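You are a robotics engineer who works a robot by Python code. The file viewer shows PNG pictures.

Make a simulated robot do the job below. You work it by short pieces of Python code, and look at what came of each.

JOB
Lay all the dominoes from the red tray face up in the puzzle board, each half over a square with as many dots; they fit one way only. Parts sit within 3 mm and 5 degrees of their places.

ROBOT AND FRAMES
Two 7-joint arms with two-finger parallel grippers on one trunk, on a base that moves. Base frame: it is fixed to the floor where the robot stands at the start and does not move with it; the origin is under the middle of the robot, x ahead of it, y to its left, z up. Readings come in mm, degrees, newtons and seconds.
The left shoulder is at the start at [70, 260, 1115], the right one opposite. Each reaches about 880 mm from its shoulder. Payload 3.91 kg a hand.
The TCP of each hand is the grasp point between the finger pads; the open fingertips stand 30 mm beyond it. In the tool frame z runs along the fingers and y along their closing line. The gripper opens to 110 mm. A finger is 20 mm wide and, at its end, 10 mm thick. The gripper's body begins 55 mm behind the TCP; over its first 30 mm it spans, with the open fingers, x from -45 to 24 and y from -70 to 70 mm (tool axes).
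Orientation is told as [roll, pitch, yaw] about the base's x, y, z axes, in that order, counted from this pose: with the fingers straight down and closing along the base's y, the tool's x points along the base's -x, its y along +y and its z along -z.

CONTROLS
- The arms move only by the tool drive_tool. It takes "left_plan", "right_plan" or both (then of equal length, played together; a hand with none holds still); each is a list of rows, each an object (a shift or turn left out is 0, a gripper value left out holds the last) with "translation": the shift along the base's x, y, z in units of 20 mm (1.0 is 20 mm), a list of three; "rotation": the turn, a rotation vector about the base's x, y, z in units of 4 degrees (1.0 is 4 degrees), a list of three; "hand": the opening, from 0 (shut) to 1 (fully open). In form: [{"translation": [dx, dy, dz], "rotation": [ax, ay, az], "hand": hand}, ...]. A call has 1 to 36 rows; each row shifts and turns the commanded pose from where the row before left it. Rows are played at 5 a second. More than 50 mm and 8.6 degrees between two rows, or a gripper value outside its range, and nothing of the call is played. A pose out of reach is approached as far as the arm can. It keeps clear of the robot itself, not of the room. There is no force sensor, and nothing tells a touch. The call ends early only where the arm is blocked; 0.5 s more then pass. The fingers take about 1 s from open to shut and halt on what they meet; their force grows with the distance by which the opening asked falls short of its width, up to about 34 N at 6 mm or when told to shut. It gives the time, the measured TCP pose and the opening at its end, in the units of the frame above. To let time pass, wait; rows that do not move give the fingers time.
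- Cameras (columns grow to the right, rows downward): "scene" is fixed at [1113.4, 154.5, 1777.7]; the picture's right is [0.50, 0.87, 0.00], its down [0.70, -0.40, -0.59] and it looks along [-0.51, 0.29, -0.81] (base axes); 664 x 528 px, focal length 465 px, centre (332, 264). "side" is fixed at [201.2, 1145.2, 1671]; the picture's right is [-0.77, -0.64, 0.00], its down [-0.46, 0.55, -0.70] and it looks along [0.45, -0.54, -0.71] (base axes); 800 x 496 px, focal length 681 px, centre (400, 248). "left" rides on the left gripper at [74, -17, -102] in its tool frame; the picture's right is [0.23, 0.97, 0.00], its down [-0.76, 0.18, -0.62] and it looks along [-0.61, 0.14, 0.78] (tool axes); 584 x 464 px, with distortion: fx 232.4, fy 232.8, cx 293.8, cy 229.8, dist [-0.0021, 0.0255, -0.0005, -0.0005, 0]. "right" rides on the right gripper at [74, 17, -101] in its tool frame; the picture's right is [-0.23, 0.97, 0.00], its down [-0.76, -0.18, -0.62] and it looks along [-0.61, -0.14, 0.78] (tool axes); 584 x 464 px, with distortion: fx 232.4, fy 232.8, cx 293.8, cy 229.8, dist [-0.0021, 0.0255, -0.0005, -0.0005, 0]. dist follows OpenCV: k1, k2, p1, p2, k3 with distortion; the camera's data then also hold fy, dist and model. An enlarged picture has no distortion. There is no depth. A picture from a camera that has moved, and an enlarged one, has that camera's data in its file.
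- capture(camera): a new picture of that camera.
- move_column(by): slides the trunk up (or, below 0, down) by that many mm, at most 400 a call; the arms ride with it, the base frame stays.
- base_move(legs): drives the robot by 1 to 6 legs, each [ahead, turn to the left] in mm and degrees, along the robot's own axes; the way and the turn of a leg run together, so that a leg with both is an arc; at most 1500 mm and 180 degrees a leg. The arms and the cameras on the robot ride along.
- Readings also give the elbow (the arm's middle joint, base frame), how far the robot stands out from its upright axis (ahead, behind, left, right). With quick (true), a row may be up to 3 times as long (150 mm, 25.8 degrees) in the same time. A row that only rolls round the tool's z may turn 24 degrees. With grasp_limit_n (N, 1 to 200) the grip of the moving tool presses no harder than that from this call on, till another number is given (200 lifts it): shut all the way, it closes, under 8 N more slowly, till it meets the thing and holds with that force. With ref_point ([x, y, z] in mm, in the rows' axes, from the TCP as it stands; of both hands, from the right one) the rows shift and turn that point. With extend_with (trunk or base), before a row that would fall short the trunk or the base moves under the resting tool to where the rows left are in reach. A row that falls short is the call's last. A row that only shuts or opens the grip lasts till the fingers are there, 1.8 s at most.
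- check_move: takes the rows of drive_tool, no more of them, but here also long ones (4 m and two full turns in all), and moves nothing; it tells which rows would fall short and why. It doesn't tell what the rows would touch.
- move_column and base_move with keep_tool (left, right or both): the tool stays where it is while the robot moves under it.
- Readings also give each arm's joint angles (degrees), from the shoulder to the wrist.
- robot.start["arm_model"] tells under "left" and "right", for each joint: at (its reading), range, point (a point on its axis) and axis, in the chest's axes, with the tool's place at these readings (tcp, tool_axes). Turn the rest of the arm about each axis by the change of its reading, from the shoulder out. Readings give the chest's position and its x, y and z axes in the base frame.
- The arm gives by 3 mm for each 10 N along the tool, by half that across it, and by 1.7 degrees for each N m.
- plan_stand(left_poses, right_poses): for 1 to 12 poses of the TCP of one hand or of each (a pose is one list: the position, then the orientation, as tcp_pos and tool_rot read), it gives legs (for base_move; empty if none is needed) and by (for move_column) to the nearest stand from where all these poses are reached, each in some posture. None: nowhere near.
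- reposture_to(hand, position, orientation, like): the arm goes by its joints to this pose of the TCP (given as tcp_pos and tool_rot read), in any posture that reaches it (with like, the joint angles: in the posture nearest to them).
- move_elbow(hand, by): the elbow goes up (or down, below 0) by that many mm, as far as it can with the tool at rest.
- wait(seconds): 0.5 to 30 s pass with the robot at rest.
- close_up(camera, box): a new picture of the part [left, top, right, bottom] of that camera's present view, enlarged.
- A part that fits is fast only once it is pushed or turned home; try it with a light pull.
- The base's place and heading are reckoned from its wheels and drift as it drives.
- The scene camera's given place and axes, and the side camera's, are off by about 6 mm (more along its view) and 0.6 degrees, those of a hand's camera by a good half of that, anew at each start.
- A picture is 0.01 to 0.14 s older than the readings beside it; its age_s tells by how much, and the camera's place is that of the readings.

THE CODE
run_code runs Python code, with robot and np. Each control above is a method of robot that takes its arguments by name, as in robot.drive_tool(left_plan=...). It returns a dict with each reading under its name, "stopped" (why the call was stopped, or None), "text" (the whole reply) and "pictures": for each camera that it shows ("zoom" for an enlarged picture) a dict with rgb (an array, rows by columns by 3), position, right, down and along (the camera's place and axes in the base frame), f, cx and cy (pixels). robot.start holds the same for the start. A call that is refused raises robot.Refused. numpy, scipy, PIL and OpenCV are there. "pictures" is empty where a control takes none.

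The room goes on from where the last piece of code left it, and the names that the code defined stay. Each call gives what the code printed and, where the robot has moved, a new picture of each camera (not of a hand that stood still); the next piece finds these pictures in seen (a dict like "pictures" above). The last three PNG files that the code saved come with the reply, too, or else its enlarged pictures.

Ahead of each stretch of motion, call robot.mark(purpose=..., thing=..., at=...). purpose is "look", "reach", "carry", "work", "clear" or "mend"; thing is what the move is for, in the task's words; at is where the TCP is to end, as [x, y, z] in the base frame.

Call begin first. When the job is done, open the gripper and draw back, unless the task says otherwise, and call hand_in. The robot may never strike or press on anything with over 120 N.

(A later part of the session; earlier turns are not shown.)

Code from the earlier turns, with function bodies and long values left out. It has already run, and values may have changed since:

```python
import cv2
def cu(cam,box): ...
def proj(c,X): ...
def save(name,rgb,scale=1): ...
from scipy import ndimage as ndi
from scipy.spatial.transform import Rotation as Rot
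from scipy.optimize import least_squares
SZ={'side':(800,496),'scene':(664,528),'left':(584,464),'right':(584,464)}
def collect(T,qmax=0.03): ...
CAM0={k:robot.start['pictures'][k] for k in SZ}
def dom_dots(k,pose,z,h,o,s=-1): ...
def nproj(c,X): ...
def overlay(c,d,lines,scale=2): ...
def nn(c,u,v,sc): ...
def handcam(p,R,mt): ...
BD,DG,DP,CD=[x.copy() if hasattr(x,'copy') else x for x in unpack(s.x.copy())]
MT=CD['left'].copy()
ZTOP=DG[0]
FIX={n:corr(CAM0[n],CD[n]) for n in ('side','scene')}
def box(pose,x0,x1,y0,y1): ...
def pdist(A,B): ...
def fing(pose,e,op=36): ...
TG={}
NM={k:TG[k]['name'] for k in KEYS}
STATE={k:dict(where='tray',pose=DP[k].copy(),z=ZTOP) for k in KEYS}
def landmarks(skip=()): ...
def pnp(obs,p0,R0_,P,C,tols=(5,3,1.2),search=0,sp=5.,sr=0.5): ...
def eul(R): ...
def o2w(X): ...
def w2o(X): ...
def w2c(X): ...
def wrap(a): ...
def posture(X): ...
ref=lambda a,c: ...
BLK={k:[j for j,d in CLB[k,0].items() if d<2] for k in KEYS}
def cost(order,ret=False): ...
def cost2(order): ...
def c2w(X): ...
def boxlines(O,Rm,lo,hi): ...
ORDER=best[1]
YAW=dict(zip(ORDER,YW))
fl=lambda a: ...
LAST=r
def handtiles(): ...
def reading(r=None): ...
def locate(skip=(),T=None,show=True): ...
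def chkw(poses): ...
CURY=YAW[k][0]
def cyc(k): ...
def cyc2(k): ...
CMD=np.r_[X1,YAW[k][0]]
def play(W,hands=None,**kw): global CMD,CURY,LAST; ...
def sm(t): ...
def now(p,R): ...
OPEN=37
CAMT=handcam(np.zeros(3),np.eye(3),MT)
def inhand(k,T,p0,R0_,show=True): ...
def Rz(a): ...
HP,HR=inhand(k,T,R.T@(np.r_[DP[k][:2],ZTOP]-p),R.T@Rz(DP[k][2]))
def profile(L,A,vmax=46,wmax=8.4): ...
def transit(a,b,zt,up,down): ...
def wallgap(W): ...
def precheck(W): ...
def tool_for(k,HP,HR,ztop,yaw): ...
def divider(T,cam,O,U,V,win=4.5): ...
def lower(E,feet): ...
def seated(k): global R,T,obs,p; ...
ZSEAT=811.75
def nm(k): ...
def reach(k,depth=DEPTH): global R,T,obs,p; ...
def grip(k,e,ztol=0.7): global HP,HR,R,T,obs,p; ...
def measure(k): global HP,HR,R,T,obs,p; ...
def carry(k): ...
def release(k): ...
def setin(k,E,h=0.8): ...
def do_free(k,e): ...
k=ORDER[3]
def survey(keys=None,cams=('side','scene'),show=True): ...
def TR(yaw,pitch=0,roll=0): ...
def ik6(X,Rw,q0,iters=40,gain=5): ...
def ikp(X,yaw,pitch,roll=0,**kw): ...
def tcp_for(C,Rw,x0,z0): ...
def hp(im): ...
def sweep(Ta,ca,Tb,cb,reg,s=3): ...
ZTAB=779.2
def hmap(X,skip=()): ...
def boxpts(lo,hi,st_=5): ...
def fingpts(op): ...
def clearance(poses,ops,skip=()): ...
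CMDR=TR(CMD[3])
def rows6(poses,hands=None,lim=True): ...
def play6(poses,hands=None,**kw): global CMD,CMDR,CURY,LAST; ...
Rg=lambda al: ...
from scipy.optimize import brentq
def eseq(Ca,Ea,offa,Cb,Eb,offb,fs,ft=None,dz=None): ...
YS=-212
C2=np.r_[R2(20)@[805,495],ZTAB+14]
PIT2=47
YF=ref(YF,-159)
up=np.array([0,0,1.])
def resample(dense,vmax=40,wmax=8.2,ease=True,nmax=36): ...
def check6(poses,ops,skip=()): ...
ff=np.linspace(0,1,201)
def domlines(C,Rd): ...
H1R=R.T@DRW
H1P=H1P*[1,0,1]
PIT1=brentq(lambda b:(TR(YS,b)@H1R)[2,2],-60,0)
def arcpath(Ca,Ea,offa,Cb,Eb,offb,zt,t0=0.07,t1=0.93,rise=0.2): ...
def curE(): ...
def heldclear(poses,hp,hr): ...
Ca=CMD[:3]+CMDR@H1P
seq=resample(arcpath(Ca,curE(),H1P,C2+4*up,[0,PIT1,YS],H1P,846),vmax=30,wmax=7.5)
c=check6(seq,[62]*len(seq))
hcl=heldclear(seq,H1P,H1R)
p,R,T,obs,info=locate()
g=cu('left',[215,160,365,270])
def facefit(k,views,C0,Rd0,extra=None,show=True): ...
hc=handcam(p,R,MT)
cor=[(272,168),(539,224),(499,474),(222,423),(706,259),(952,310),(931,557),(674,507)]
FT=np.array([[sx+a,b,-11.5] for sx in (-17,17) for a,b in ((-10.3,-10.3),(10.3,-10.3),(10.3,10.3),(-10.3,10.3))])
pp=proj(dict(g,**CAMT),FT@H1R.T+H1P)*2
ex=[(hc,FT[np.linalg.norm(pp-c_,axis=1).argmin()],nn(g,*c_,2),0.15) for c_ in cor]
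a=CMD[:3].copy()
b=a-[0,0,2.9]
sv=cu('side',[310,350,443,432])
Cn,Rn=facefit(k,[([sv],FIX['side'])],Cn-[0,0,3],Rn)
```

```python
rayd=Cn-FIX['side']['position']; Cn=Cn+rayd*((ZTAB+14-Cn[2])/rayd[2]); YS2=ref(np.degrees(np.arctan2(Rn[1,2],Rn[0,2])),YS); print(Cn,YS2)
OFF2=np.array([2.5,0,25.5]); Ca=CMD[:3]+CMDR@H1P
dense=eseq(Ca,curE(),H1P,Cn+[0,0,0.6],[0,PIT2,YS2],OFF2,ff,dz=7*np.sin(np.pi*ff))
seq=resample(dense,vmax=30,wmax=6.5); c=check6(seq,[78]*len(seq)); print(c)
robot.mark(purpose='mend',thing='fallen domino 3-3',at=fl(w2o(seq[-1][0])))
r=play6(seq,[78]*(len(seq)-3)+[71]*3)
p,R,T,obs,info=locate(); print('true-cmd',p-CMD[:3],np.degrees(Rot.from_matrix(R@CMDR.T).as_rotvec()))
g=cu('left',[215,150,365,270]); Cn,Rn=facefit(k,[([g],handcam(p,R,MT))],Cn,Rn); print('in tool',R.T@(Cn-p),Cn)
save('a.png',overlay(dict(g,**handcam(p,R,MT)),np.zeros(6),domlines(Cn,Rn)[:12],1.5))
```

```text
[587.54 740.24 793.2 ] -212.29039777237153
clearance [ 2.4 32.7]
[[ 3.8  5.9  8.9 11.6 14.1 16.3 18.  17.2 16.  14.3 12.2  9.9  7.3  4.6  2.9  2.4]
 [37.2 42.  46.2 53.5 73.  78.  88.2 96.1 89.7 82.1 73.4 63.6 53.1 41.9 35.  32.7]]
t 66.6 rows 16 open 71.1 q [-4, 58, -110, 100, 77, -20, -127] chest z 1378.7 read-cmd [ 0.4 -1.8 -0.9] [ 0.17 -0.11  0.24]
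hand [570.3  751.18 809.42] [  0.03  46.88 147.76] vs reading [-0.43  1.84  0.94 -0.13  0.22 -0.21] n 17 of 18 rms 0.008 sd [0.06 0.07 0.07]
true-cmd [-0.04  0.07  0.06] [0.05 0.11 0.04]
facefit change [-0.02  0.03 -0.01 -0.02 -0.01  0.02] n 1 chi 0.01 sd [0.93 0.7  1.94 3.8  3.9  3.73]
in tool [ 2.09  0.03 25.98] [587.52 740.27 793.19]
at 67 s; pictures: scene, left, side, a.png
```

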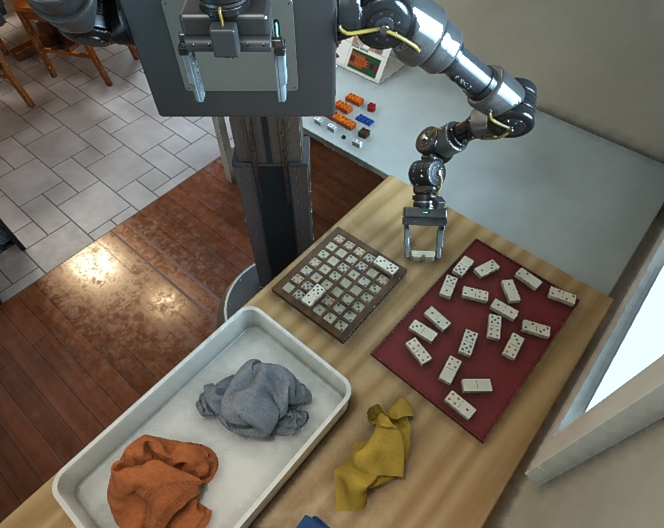

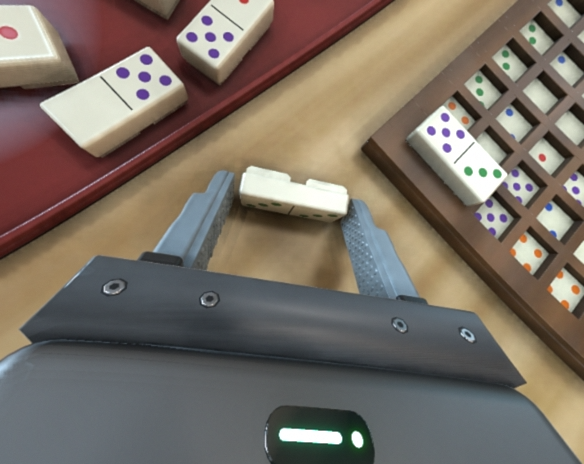

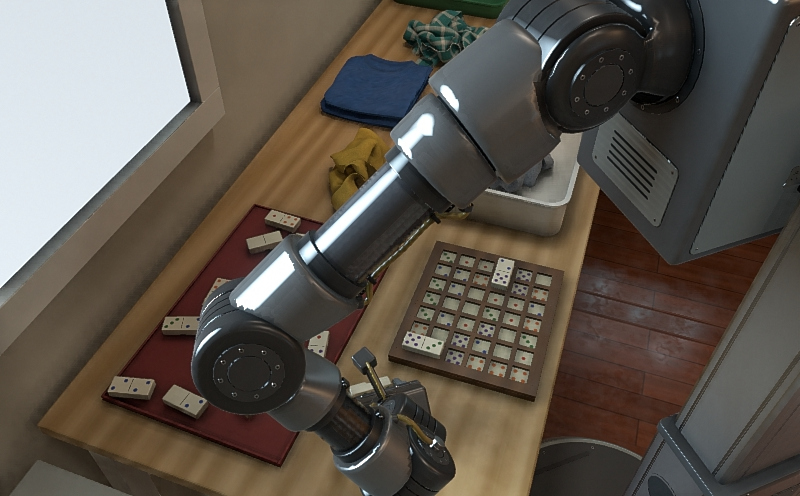

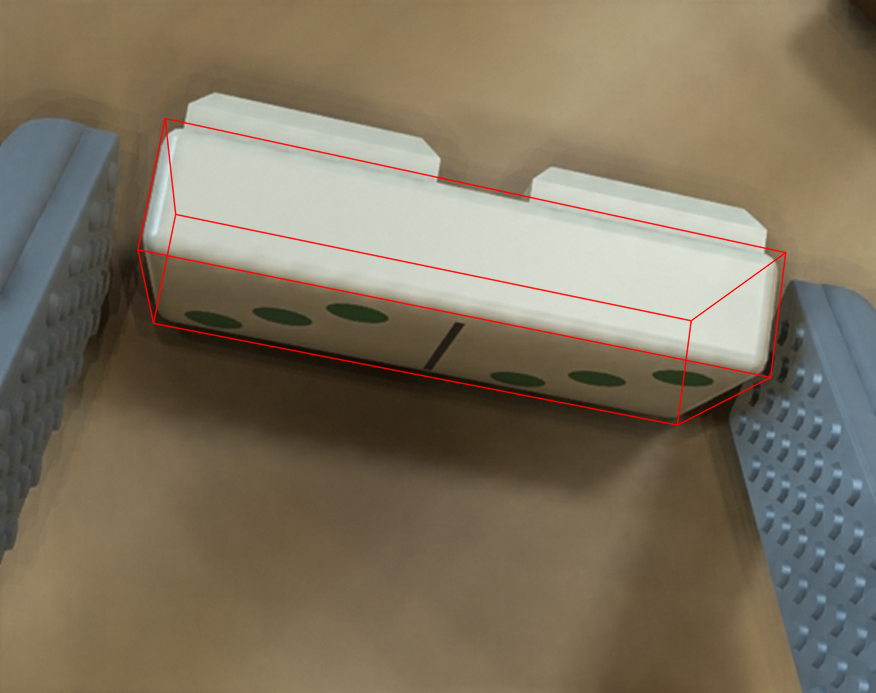

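```python
H2P=(R.T@(Cn-p))*[1,0,1]; H2R=R.T@Rn
r=play6([(CMD[:3],CMDR)],[58],grasp_limit_n=200)
g0=cu('left',[215,150,365,270]); save('a.png',overlay(dict(g0,**CAMT),np.zeros(6),domlines(H2P,H2R)[:12],1.5))
PITF=brentq(lambda b:(TR(0,b)@H2R)[0,2],-60,-20); print(PITF,TR(YF,PITF)@H2R)
CF=np.r_[TG[k]['pose'][:2],ZSEAT-6.5]
seq=resample(arcpath(CMD[:3]+CMDR@H2P,curE(),H2P,CF+8.5*up,[0,PITF,YF],H2P,852),vmax=30,wmax=7)
c=check6(seq,[62]*len(seq)); print(c); hcl=heldclear(seq,H2P,H2R); print(hcl)
```

```text
t 67.2 rows 1 open 60.8 q [-4, 58, -110, 100, 77, -20, -127] chest z 1378.7 read-cmd [ 0.3 -1.5 -0.8] [ 0.12 -0.07  0.17]
-42.87210750861308 [[-0.35 -0.94 -0.  ]
 [ 0.94 -0.35  0.  ]
 [-0.   -0.    1.  ]]
clearance [ 6.9 34. ]
[[ 11.2  31.7  58.4  62.1  51.7  39.1  32.1  33.2  34.3  48.8  49.1  38.   38.1  47.   46.4  45.9  45.4  30.4  12.8   6.9]
 [ 41.5  62.   92.3 104.4 113.2 115.8 110.4 109.7 112.3 116.3 119.6 122.2 124.6 125.5 110.3  96.9  84.   57.5  39.8  34. ]]
[ 8.7 29.3 55.2 57.3 56.4 36.4 22.6 22.3 22.1 22.2 25.8 26.5 36.7 37.5 38.5 39.6 40.8 27.2  9.6  3.7]
at 67 s; pictures: scene, left, side, a.png
```

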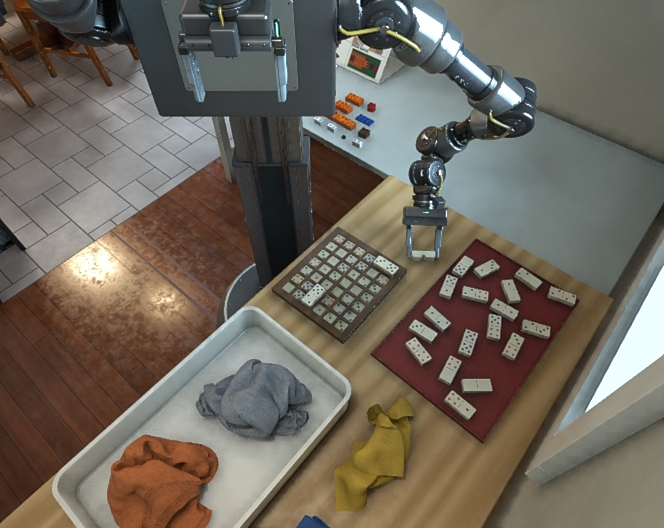

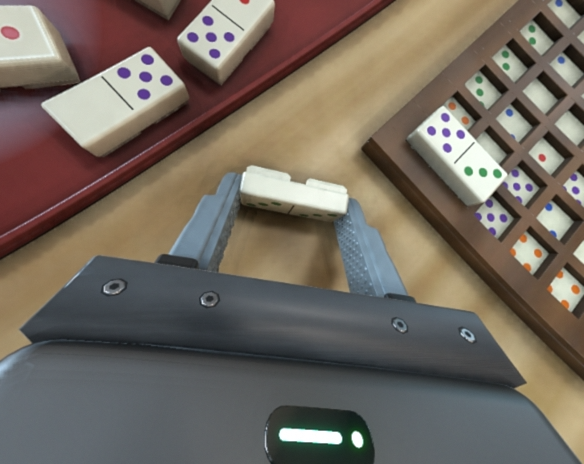

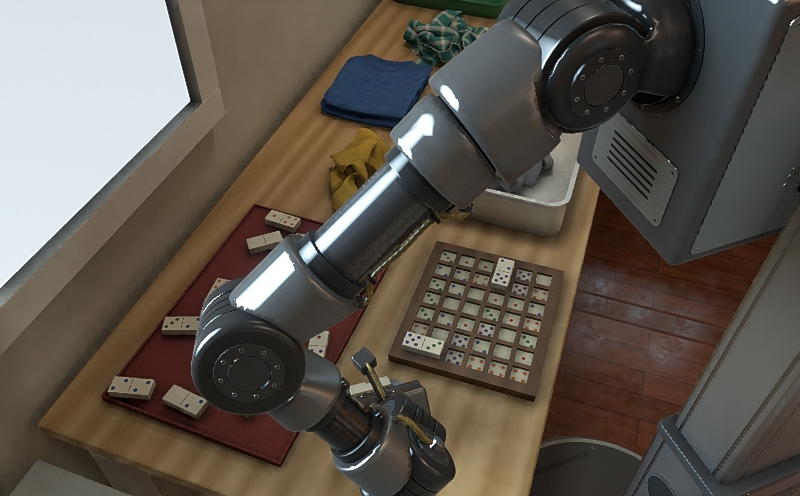

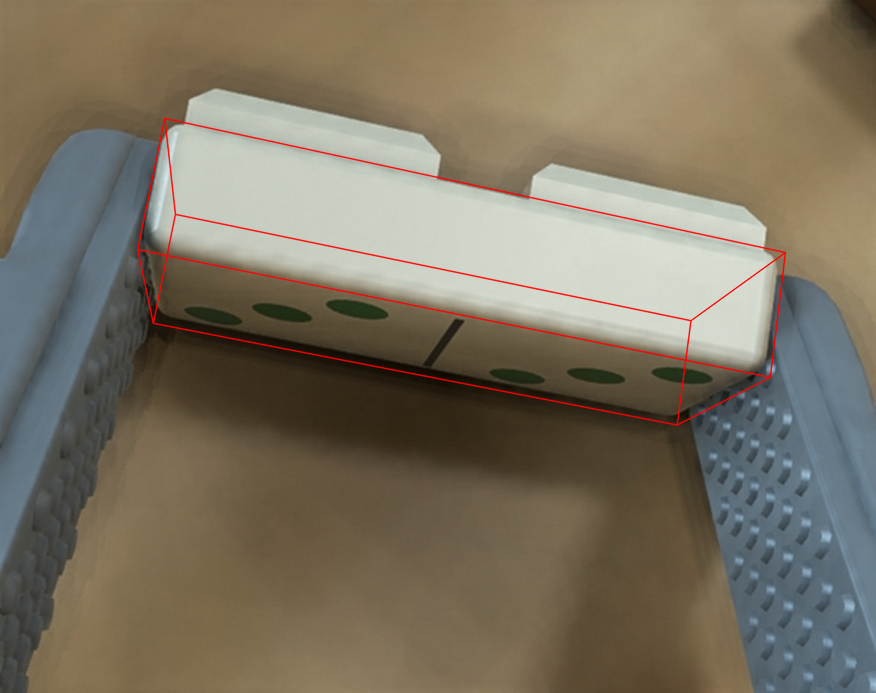

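```python
robot.mark(purpose='mend',thing='domino 3-3',at=fl(w2o(seq[-1][0]-6*up)))
r=play6(seq)
g=cu('left',[215,150,365,270]); save('a.png',overlay(dict(g,**CAMT),np.zeros(6),domlines(H2P,H2R)[:12],1.5))
def zoomat(n,X):
    c=proj(dict(CAM0[n],**{a:FIX[n][a] for a in ('position','right','down','along')}),X)[0]; W_,H_=SZ[n]
    return cu(n,[c[0]-W_/12,c[1]-H_/12,c[0]+W_/12,c[1]+H_/12])
sv=zoomat('side',CF); sc2=zoomat('scene',CF)
Cn,Rn=facefit(k,[([sv],FIX['side']),([sc2],FIX['scene'])],CMD[:3]+CMDR@H2P,CMDR@H2R); print(Cn-CF,np.degrees(Rn[:2,2]),np.degrees(np.arctan2(Rn[1,0],Rn[0,0])),TG[k]['pose'][2])
save('b.png',np.hstack([sv['rgb'][:490],sc2['rgb'][:490]]))
```

```text
t 72.0 rows 20 open 60.8 q [51, 44, -97, 82, -56, 20, -7] chest z 1378.2 read-cmd [ 1.8 -1.4 -2. ] [ 0.06 -0.16  0.21]
facefit change [ 0.88 -1.34 -1.77  1.86 -4.33  0.09] n 5 chi 0.68 sd [0.71 0.55 1.41 0.23 0.32 0.09]
[ 0.88 -1.34  6.73] [-4.33 -1.84] 110.80321895708262 110.72281021011295
at 72 s; pictures: scene, left, side, a.png, b.png
```

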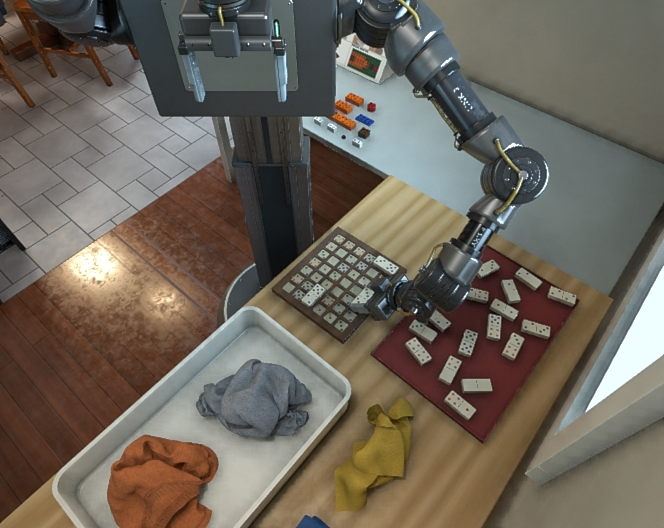

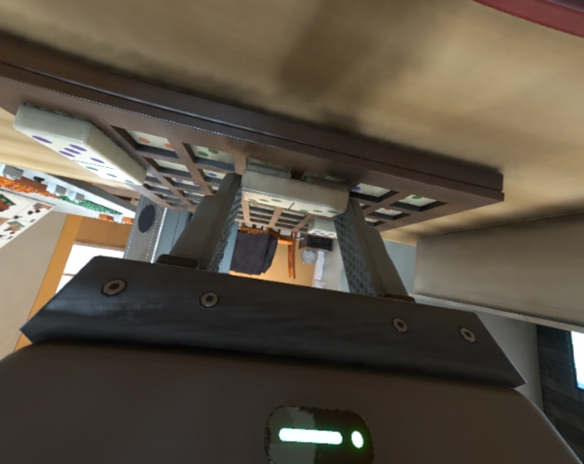

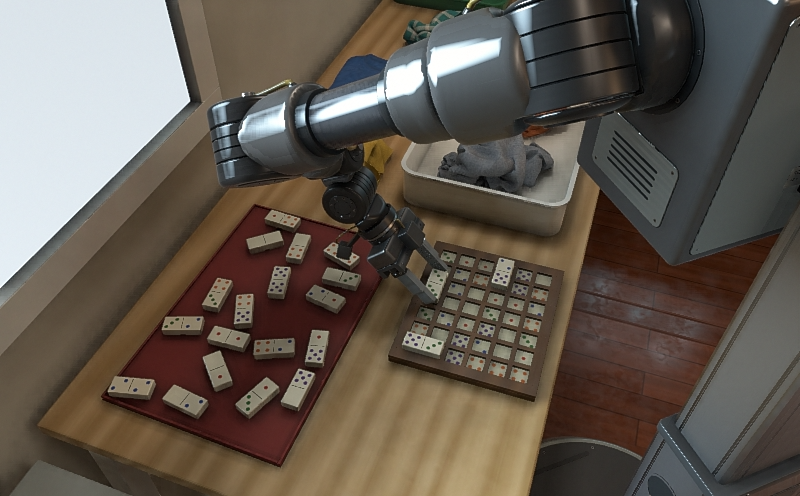

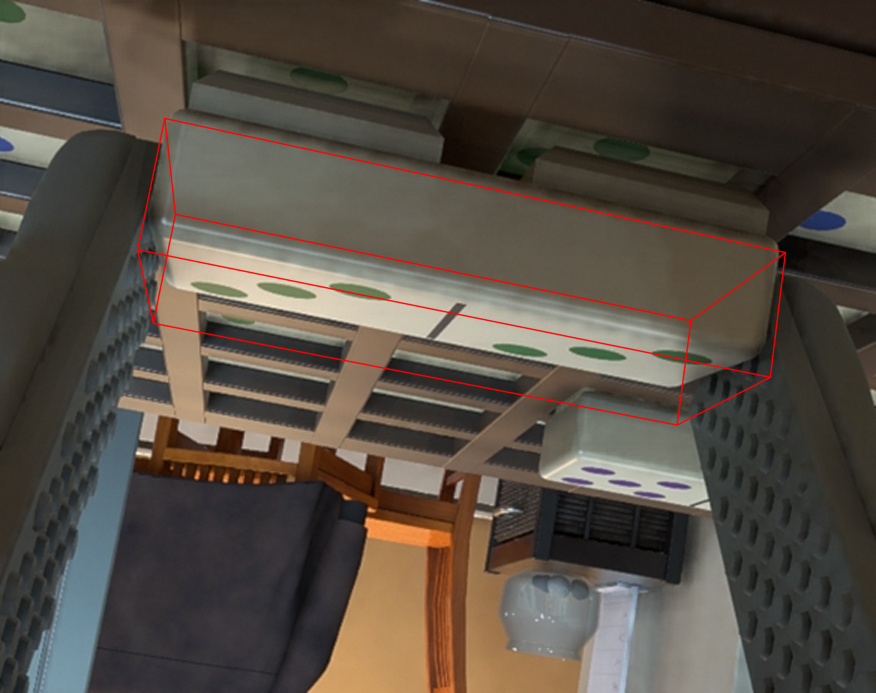

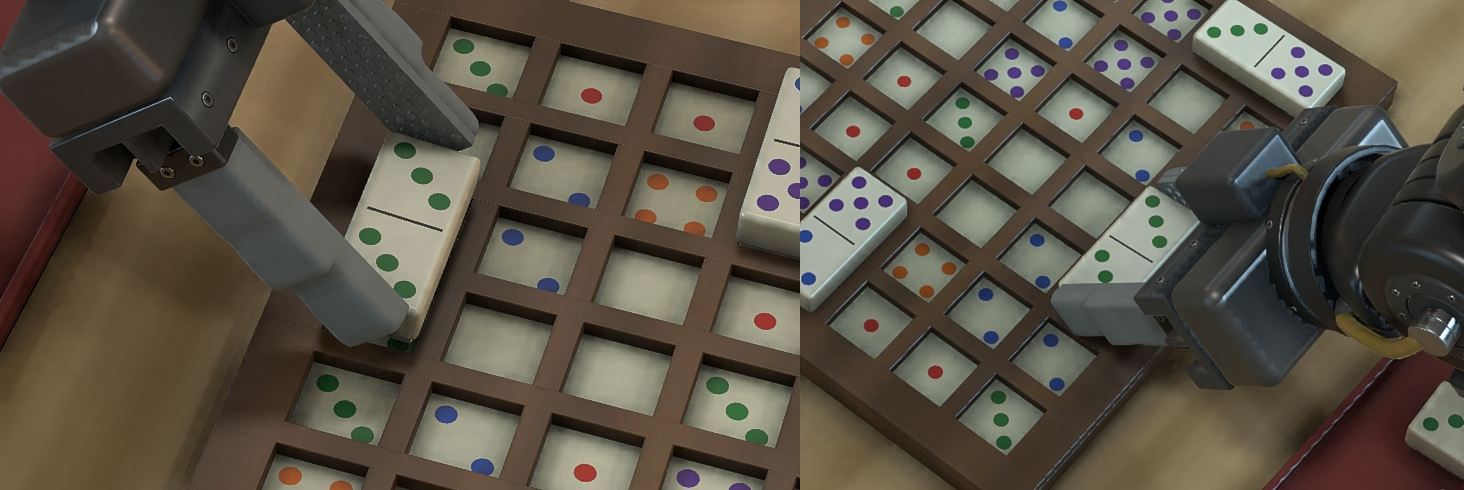

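```python
def dots(c,minarea=25,maxarea=20000,thr=0.36):
    im=cv2.GaussianBlur(c['rgb'].astype(np.float32),(0,0),0.8)
    mx=im.max(2); mn=im.min(2); sat=(mx-mn)/(mx+8); out=[]; H,W=sat.shape
    for th in (0.42,0.33,0.25):
      m=ndi.binary_opening(sat>th,iterations=1); lab,n=ndi.label(m)
      for i,sl in enumerate(ndi.find_objects(lab)):
        hh,ww=sl[0].stop-sl[0].start,sl[1].stop-sl[1].start
        if hh*ww<minarea or hh*ww>maxarea*1.5: continue
        mm=lab[sl]==i+1; A=mm.sum()
        if A<minarea or A>maxarea or A<0.3*hh*ww: continue
        cx_,cy_=(sl[1].start+sl[1].stop)/2,(sl[0].start+sl[0].stop)/2
        if any(np.hypot(o[0]-cx_,o[1]-cy_)<0.5*np.sqrt(A) and o[4]<0.03 for o in out): continue
        r=max(3,int(0.25*np.sqrt(A)))
        y0,y1,x0,x1=sl[0].start-r-1,sl[0].stop+r+1,sl[1].start-r-1,sl[1].stop+r+1
        if y0<0 or x0<0 or y1>H or x1>W: continue
        mm=ndi.binary_fill_holes(lab[y0:y1,x0:x1]==i+1); p=im[y0:y1,x0:x1]
        dt=ndi.distance_transform_edt(~mm)
        core=ndi.binary_erosion(mm,iterations=max(1,int(np.sqrt(A)*0.12)))
        if core.sum()<3: continue
        col=np.median(p[core],0); ring=(dt>r*0.6)&(dt<=r); bg=np.median(p[ring],0)
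        if (bg.max()-bg.min())/(bg.max()+8)>0.38 or bg.min()<col.min()+20: continue
        h=cv2.cvtColor(np.uint8([[col]]),cv2.COLOR_RGB2HSV)[0,0][0]*2.0
        cls=1 if (h<11 or h>335) else 4 if h<50 else 3 if 85<h<175 else 2 if 195<h<243 else 5 if 243<=h<310 else -1
        if cls<0: continue
        ch=int(np.argmax(bg-col)); al=np.clip((bg[ch]-p[...,ch])/(bg[ch]-col[ch]),0,1)
        m2=(al>0.5)&(dt<=r); l2,_=ndi.label(m2); ids=l2[core]
        if not (ids>0).any(): continue
        m2=l2==np.bincount(ids[ids>0]).argmax()
        cs,_=cv2.findContours((cv2.resize((al*ndi.binary_dilation(m2,iterations=2)).astype(np.float32),None,fx=4,fy=4,interpolation=cv2.INTER_LINEAR)>0.5).astype(np.uint8),cv2.RETR_EXTERNAL,cv2.CHAIN_APPROX_NONE)
        cc=max(cs,key=len)[:,0,:].astype(np.float32)
        if len(cc)<10: continue
        (ex,ey),(ea,eb),ang=cv2.fitEllipse(cc); t=np.radians(ang); d=cc-[ex,ey]
        q=np.hypot((d[:,0]*np.cos(t)+d[:,1]*np.sin(t))/(ea/2),(-d[:,0]*np.sin(t)+d[:,1]*np.cos(t))/(eb/2))
        out.append((x0+(ex+0.5)/4,y0+(ey+0.5)/4,cls,ea*eb*np.pi/64,float(np.std(q))))
    return out
def greens(c,cam,C,Rd):
    P,_=dom_dots(k,np.zeros(3),6.5,DG[1],DG[2],s=1); return nproj(cam,P@Rd.T+C)[0]*c['f']+[c['cx'],c['cy']]
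print(greens(sv,FIX['side'],Cn,Rn),[np.round(d,2) for d in dots(sv) if d[2]==3 and 330<d[0]<480])
print(greens(sc2,FIX['scene'],Cn,Rn),[np.round(d,2) for d in dots(sc2) if d[2]==3 and 280<d[0]<400])
Cn,Rn=facefit(k,[([sv],FIX['side']),([sc2],FIX['scene'])],Cn,Rn); print(Cn-CF,np.degrees(Rn[:2,2]),np.degrees(np.arctan2(Rn[1,0],Rn[0,0])))
save('a.png',np.hstack([overlay(sv,CD['side'],domlines(Cn,Rn)[:12],1.2)[:590],overlay(sc2,CD['scene'],domlines(Cn,Rn)[:12],1.2)[:590]]))
```

```text
[[438.62 195.64]
 [421.32 170.01]
 [404.19 144.65]
 [404.08 283.13]
 [386.61 256.53]
 [369.33 230.2 ]] [array([404.76, 146.92,   3.  , 120.15,   0.1 ]), array([344.88, 409.17,   3.  , 288.74,   0.01]), array([463.59,  46.15,   3.  , 230.04,   0.01]), array([405.03, 149.53,   3.  , 264.58,   0.01]), array([422.08, 175.93,   3.  , 265.68,   0.01]), array([439.36, 201.69,   3.  , 271.18,   0.01]), array([370.02, 236.46,   3.  , 275.53,   0.01]), array([387.31, 262.84,   3.  , 281.47,   0.01]), array([404.66, 289.65,   3.  , 285.37,   0.03]), array([362.46, 435.49,   3.  , 280.18,   0.05])]
[[302.12 256.16]
 [305.42 276.89]
 [308.76 297.86]
 [352.67 201.39]
 [356.21 221.53]
 [359.79 241.9 ]] [array([352.69, 201.48,   3.  , 104.63,   0.01]), array([356.17, 221.52,   3.  , 109.85,   0.01]), array([359.74, 241.83,   3.  , 114.39,   0.01]), array([302.14, 256.06,   3.  , 122.76,   0.01]), array([305.41, 276.95,   3.  , 125.37,   0.03]), array([305.44, 277.6 ,   3.  , 155.67,   0.08]), array([305.45, 278.47,   3.  , 182.23,   0.12])]
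facefit change [-0.69  0.56 -1.46 -0.1  -0.65 -0.01] n 11 chi 1.2 sd [0.02 0.02 0.02 0.1  0.18 0.04]
[ 0.19 -0.78  5.27] [-4.98 -1.74] 110.78945810376686
at 72 s; pictures: a.png
```

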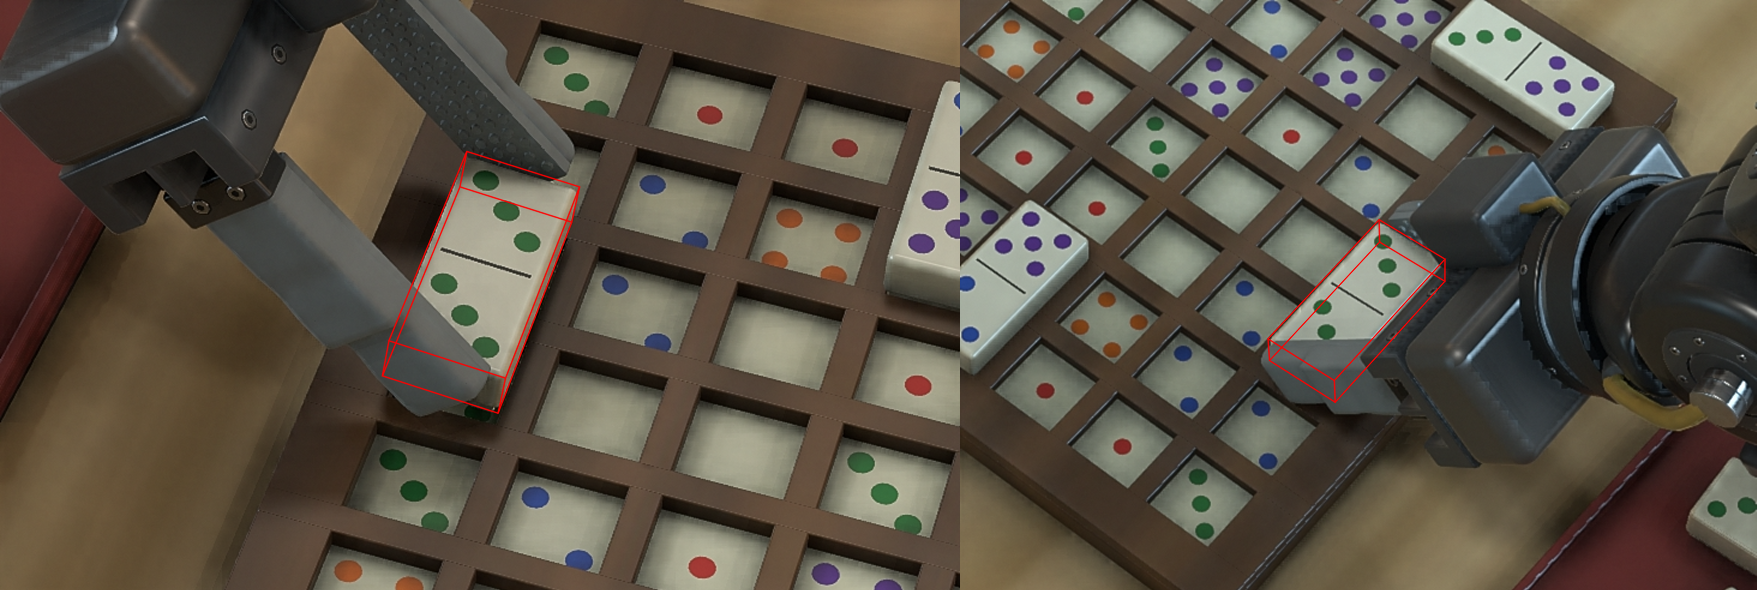

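```python
hp_=CMDR.T@(Cn-CMD[:3]); hr_=CMDR.T@Rn
rv=np.cross(Rn[:,2],up); Rl=Rot.from_rotvec(rv).as_matrix()@CMDR
Cb=CF+[0,0,2.0]; seq=[]
for f,fz in ((0.35,0.1),(0.8,0.45),(1,0.85),(1,1)):
    Rw=Rot.from_rotvec(rv*f).as_matrix()@CMDR; C=Cn+(Cb-Cn)*[f,f,fz]; seq.append((C-Rw@hp_,Rw))
c=check6(seq,[70]*4); print(c); assert c[0].min()>1.5 and c[1].min()>12
r=play6(seq)
sv=zoomat('side',CF); sc2=zoomat('scene',CF)
Cn,Rn=facefit(k,[([sv],FIX['side']),([sc2],FIX['scene'])],Cb,CMDR@hr_); print(Cn-CF,np.degrees(Rn[:2,2]),np.degrees(np.arctan2(Rn[1,0],Rn[0,0])))
assert np.linalg.norm((Cn-CF)[:2])<1.3 and Cn[2]-CF[2]<4
robot.mark(purpose='clear',thing='domino 3-3',at=fl(w2o(CMD[:3])))
r=play6([(CMD[:3],CMDR)],[70])
sv=zoomat('side',CF); sc2=zoomat('scene',CF)
Cn,Rn=facefit(k,[([sv],FIX['side']),([sc2],FIX['scene'])],CF,Rz(TG[k]['pose'][2])); print(Cn-CF,np.degrees(Rn[:2,2]),np.degrees(np.arctan2(Rn[1,0],Rn[0,0])))
save('a.png',np.hstack([sv['rgb'][:490],sc2['rgb'][:490]]))
```

```text
clearance [ 3.3 17.8]
[[ 6.5  5.1  3.8  3.3]
 [29.2 22.2 18.3 17.8]]
t 72.9 rows 4 open 60.8 q [51, 42, -98, 76, -58, 28, -11] chest z 1378.2 read-cmd [ 1.3 -0.9  1.4] [-0.16 -0.32  0.26]
facefit change [-0.16  0.35  0.72 -0.22 -0.28 -0.11] n 11 chi 1.09 sd [0.02 0.02 0.02 0.11 0.19 0.04]
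[-0.16  0.35  2.72] [-0.29  0.21] 110.6844787799135
t 73.5 rows 1 open 69.9 q [51, 41, -98, 75, -58, 29, -12] chest z 1378.2 read-cmd [ 1.1 -1.   1.1] [0.07 0.19 0.22]
facefit change [-0.43  0.53 -0.01 -0.01 -0.04 -0.05] n 11 chi 0.33 sd [0.02 0.02 0.02 0.11 0.19 0.04]
[-0.43  0.53 -0.01] [-0.04  0.01] 110.67529505269103
at 74 s; pictures: scene, left, side, a.png
```

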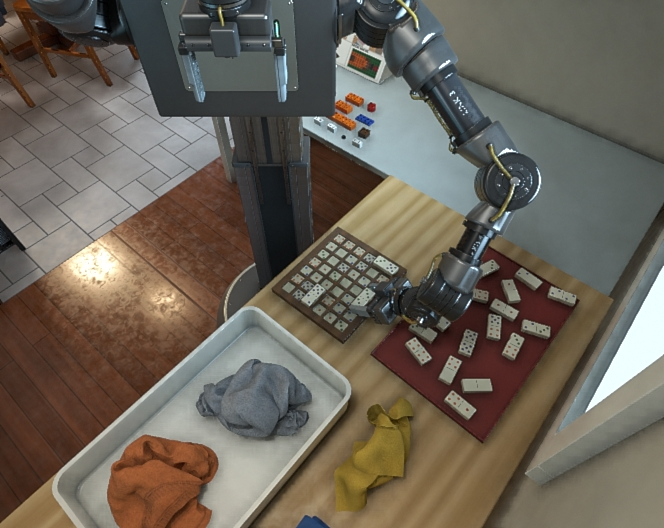

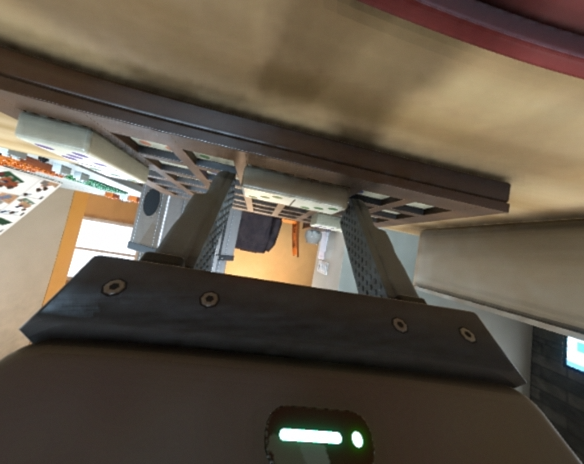

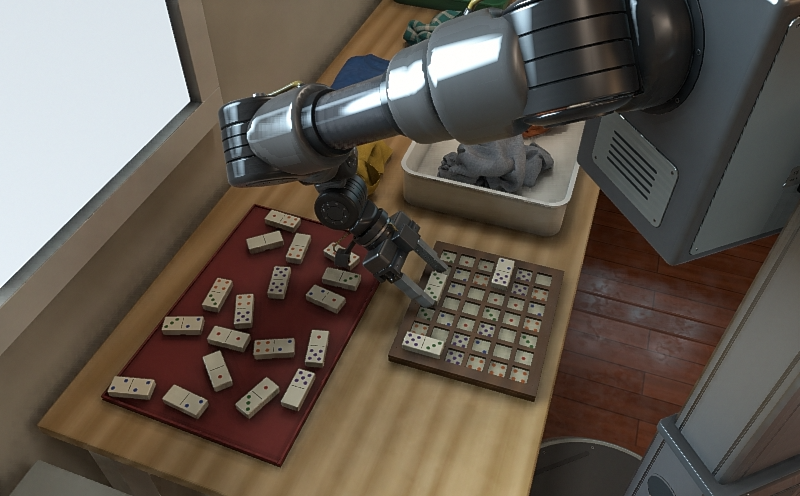

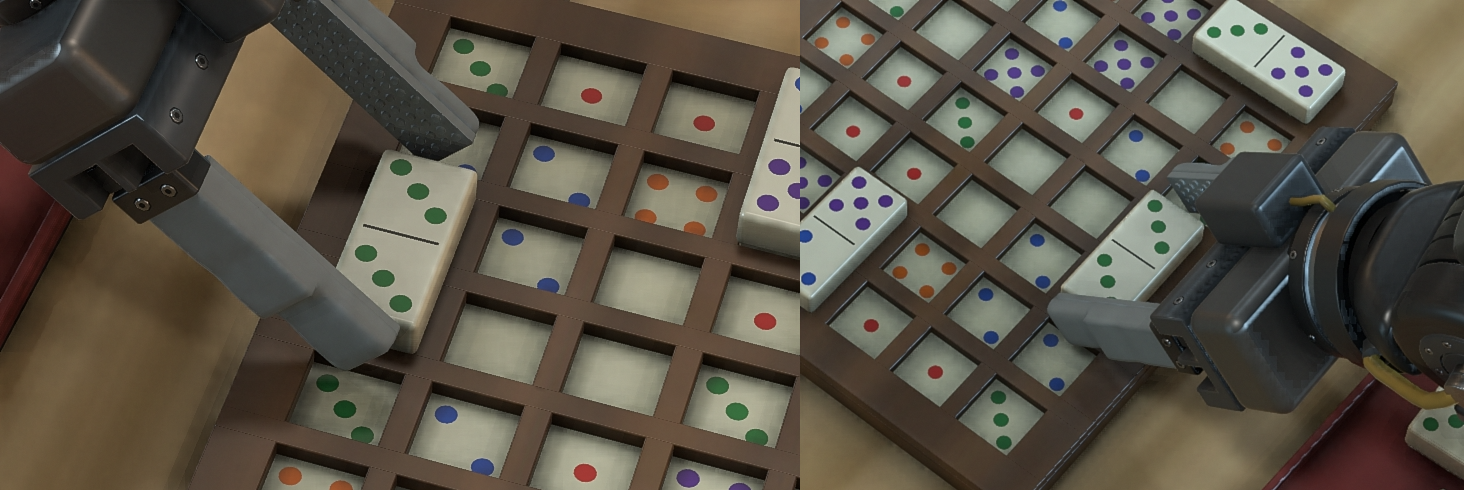

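```python
STATE[k]=dict(where='board',pose=np.r_[Cn[:2],np.degrees(np.arctan2(Rn[1,0],Rn[0,0]))],z=Cn[2]+6.5)
k=ORDER[3]; print(NM[k],k)
TIP=np.array([0,0,30.])
goal=np.r_[STATE[k]['pose'][:2],ZTOP+30-10,YAW[k][0]]
seq=resample(arcpath(CMD[:3]+CMDR@TIP,curE(),TIP,goal[:3]-[0,0.3,30],[0,0,goal[3]],TIP,838,t0=0.1,t1=0.86,rise=0.22),vmax=40,wmax=8)
ops=[70]*4+[OPEN]*(len(seq)-4); c=check6(seq,ops); print(c)
print([ (round(np.linalg.norm((X-seq[-1][0])[:2]),1),round(X[2]-30-ZTOP,1)) for X,_ in seq[-6:]])
```

```text
I (1, 3)
clearance [ 8.  29.1]
[[ 14.6  18.2  32.9  35.   53.2  53.9  41.8  31.1  31.9  32.6  33.4  34.1  38.2  15.6   8. ]
 [ 29.1  48.8  61.7  89.3  91.4  92.2  99.9 104.1 107.7 111.  113.8 116.2 103.1  80.5  73. ]]
[(np.float64(77.3), np.float64(34.0)), (np.float64(48.8), np.float64(34.4)), (np.float64(20.4), np.float64(34.6)), (np.float64(0.0), np.float64(20.1)), (np.float64(0.0), np.float64(-2.5)), (np.float64(0.0), np.float64(-10.0))]
at 74 s; pictures: scene, side
```

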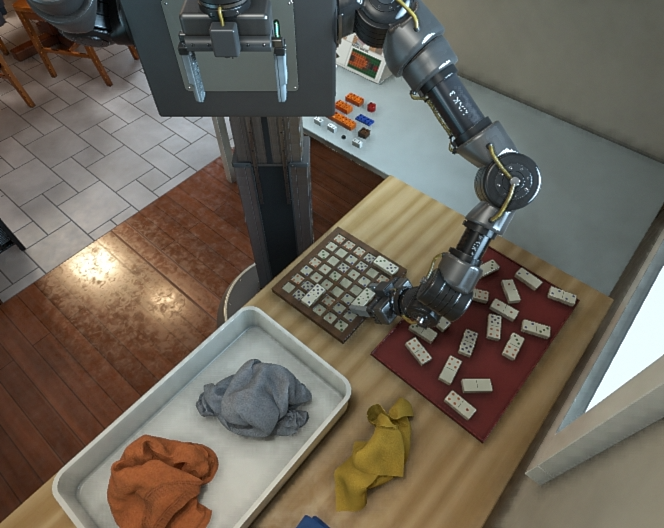

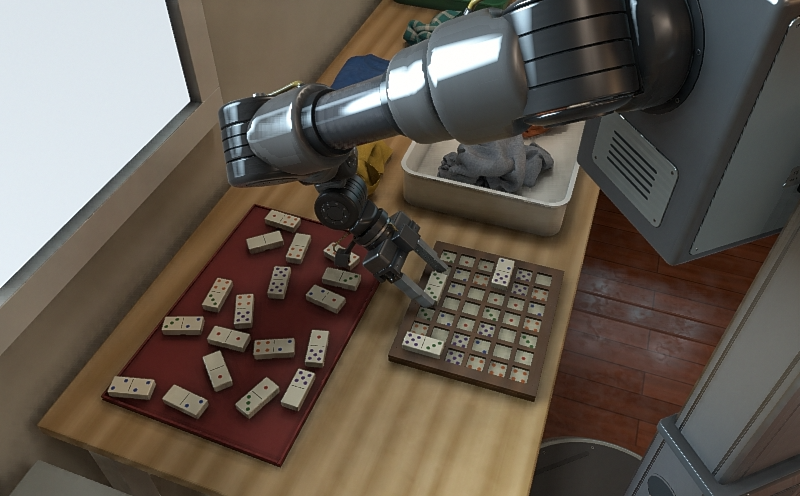

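```python
Ca=CMD[:3]+CMDR@TIP; Ea=curE(); Cb=goal[:3]-[0,0.3,30]; Eb=[0,0,goal[3]]
f=profile(np.linalg.norm((Cb-Ca)[:2]),np.linalg.norm(np.array(Eb)-Ea),vmax=40,wmax=8)
seq=[(CMD[:3]+h*up,CMDR) for h in (5,15,26)]
zz=np.full(len(f),836.); zz[-2:]=[831,Cb[2]+26]
seq+=eseq(Ca,Ea,TIP,Cb,Eb,TIP,f,dz=zz-(Ca[2]+(Cb[2]-Ca[2])*f))
seq+=[(seq[-1][0]-h*up,seq[-1][1]) for h in (12,21,25,26)]
ops=[70]*4+[OPEN]*(len(seq)-4); c=check6(seq,ops)
robot.mark(purpose='reach',thing=nm(k),at=fl(w2o(goal[:3])))
r=play6(seq,ops)
p,R,T,obs,info=locate(); e=now(p,R)-goal; print('pick err',e)
save('a.png',T[-1]['rgb'])
```

```text
clearance [ 8.  22.8]
t 78.1 rows 21 open 37.1 q [34, 80, -97, 97, -28, -14, 37] chest z 1375.7 read-cmd [-0.5 -1.3 -0.1] [-0.3   0.   -0.23]
hand [707.9  855.82 824.09] [  0.05  -0.36 -91.02] vs reading [ 1.11  1.08  0.8  -0.06 -0.05 -0.05] n 8 of 8 rms 0.018 sd [0.04 0.06 0.11]
pick err [ 0.6  -0.48  0.75 -0.28]
at 78 s; pictures: scene, left, side, a.png
```

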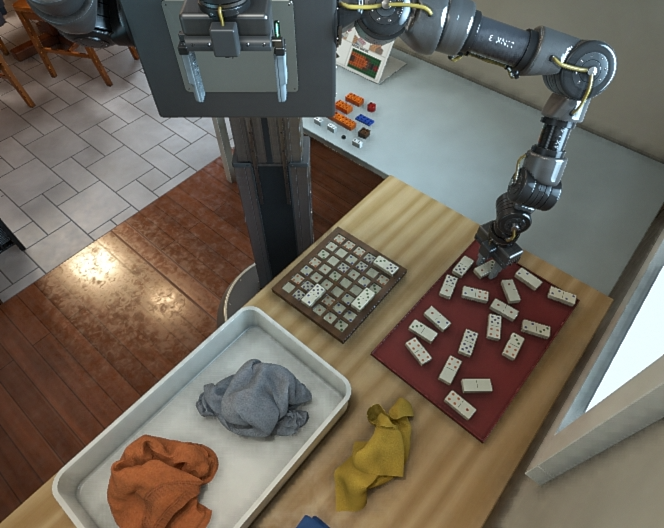

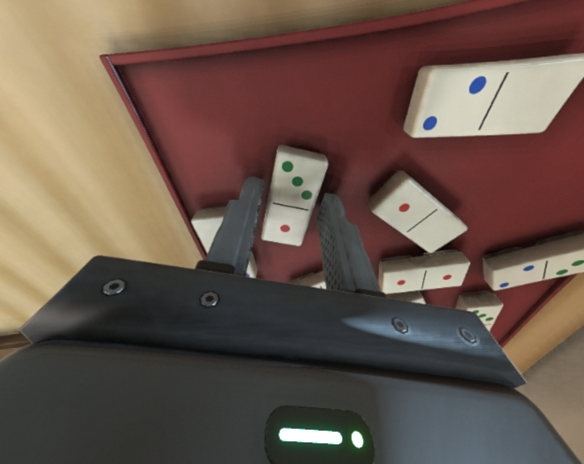

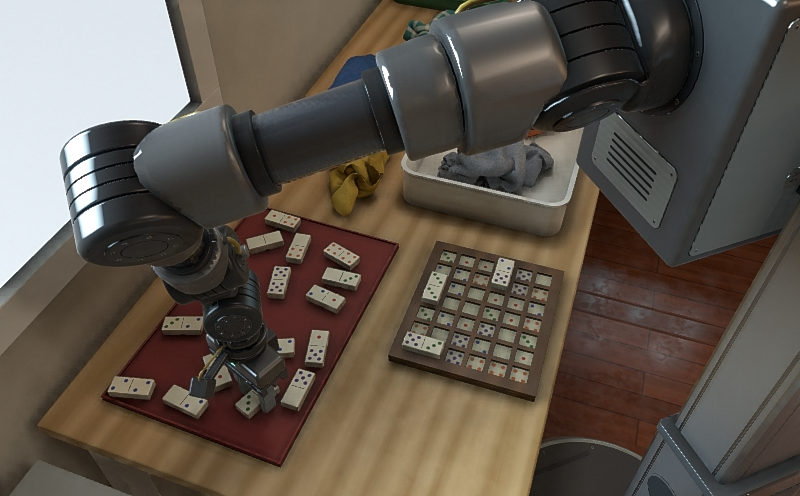

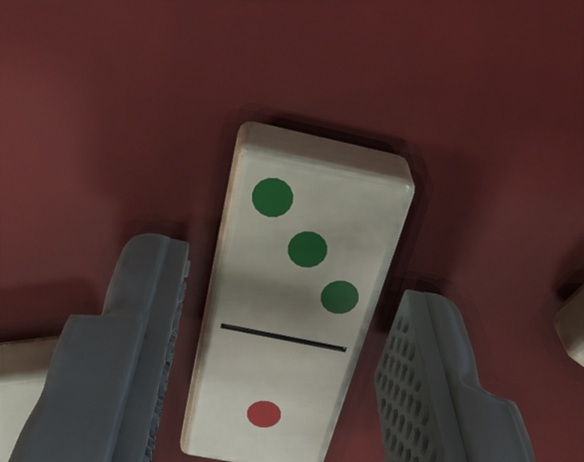

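```python
def handtiles():
    return [cu('left',b) for b in ([20,0,273,201],[230,0,483,201],[40,110,293,311],[250,110,503,311],[205,115,380,254])]
def locate(skip=(),T=None,show=True):
    T=T or handtiles(); obs=collect(T); p0,R0_=reading()
    try: p,R,info=pnp(obs,p0,R0_,*landmarks(skip),tols=(4.5,2.5,0.8),sp=1.0,sr=0.15)
    except Exception as ex_: print('pnp failed',ex_); p,R,info=p0,R0_,dict(v=np.zeros(6),n=0,rms=0,sd=np.ones(6))
    if show: print('  hand',p,eul(R),'vs reading',info['v'][:3],'n',info['n'],'rms %.3f'%info['rms'],'sd',info['sd'][:3])
    return p,R,T,obs,info
_play=play
def play(W,hands=None,**kw):
    global CMDR
    r=_play(W,hands,**kw); CMDR=TR(CMD[3]); return r
def isblocked(k): return any(STATE[j]['where']=='board' for j in BLK[k])
def grip(k,e,ztol=1.2):
    global p,R,T,obs,HP,HR
    W=[CMD]; H=[0]
    if abs(e[2])>ztol:
        c=CMD-[0,0,e[2],0]; W=[c,c]; H=[OPEN,0]
    play(W,H,grasp_limit_n=12)
    p,R,T,obs,info=locate(skip=[k]); st_=STATE[k]
    HP,HR=inhand(k,T,R.T@(np.r_[st_['pose'][:2],ZTOP]-p),R.T@Rz(st_['pose'][2]))
    assert 26<LAST['left_opening']<28.5
    STATE[k]['where']='hand'
def carry(k,vmax=40):
    hov=max(9,30-HP[2]+3.5) if isblocked(k) else 9
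    goal=tool_for(k,HP,HR,ZSEAT+hov,YAW[k][1]); zt=ZSEAT+18+12+HP[2]
    W=transit(CMD,goal-[-0.2,0.5,0,0],zt,[4,14,26],[zt-goal[2]-7,4,0],vmax=vmax); precheck(W)
    robot.mark(purpose='carry',thing=nm(k),at=fl(w2o(goal[:3]-[0,0,8 if hov==9 else 3])))
    play(W); assert LAST['left_opening']>25,'lost it'
    return measure(k)
def transit(a,b,zt,up,down,vmax=46):
    f=profile(np.linalg.norm(b[:2]-a[:2]),b[3]-a[3],vmax=vmax); W=[np.r_[a[:2],a[2]+u,a[3]] for u in up]; z0=W[-1][2]; n=len(f)
    z1=b[2]+down[0]
    for i,x in enumerate(f):
        w=a+(b-a)*x; z=zt
        if i==0: z=z0+(zt-z0)*0.65
        if i==n-2: z=zt+(z1-zt)*0.3
        if i==n-1: z=z1
        w[2]=z; W.append(w)
    W+=[np.r_[b[:2],b[2]+d,b[3]] for d in down[1:]]
    return W
grip(k,e); E=carry(k); save('a.png',T[-1]['rgb'])
```

```text
t 80.1 rows 1 open 27.5 q [34, 80, -97, 97, -28, -14, 38] chest z 1375.7 read-cmd [ 0.5 -1.4  0.1] 
  hand [707.84 855.52 823.41] [  0.2    0.11 -90.58] vs reading [ 0.05  0.89 -0.08] n 4 rms 0.014 sd [0.12 0.07 0.24]
in hand [ 0.03  0.04 20.28] tilt [0.33 0.24] yaw 0.17 change [-0.71  0.66  0.21  0.04 -0.22  0.01] n 4 2 rms 0.039 sd [0.14 0.04 0.23 0.27 0.21 0.05]
t 84.2 rows 18 open 0.2 q [57, 22, -116, 117, -69, -45, 144] chest z 1378.1 read-cmd [ 0.6 -0.7 -1.3] 
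Traceback (most recent call last):
  File "code65", line 43, in <module>
    grip(k,e); E=carry(k); save('a.png',T[-1]['rgb'])
                 ~~~~~^^^
  File "code65", line 30, in carry
    play(W); assert LAST['left_opening']>25,'lost it'
                    ^^^^^^^^^^^^^^^^^^^^^^^
AssertionError: lost it
at 84 s; pictures: scene, left, side, 317_zoom.png, 318_zoom.png, 319_zoom.png
```

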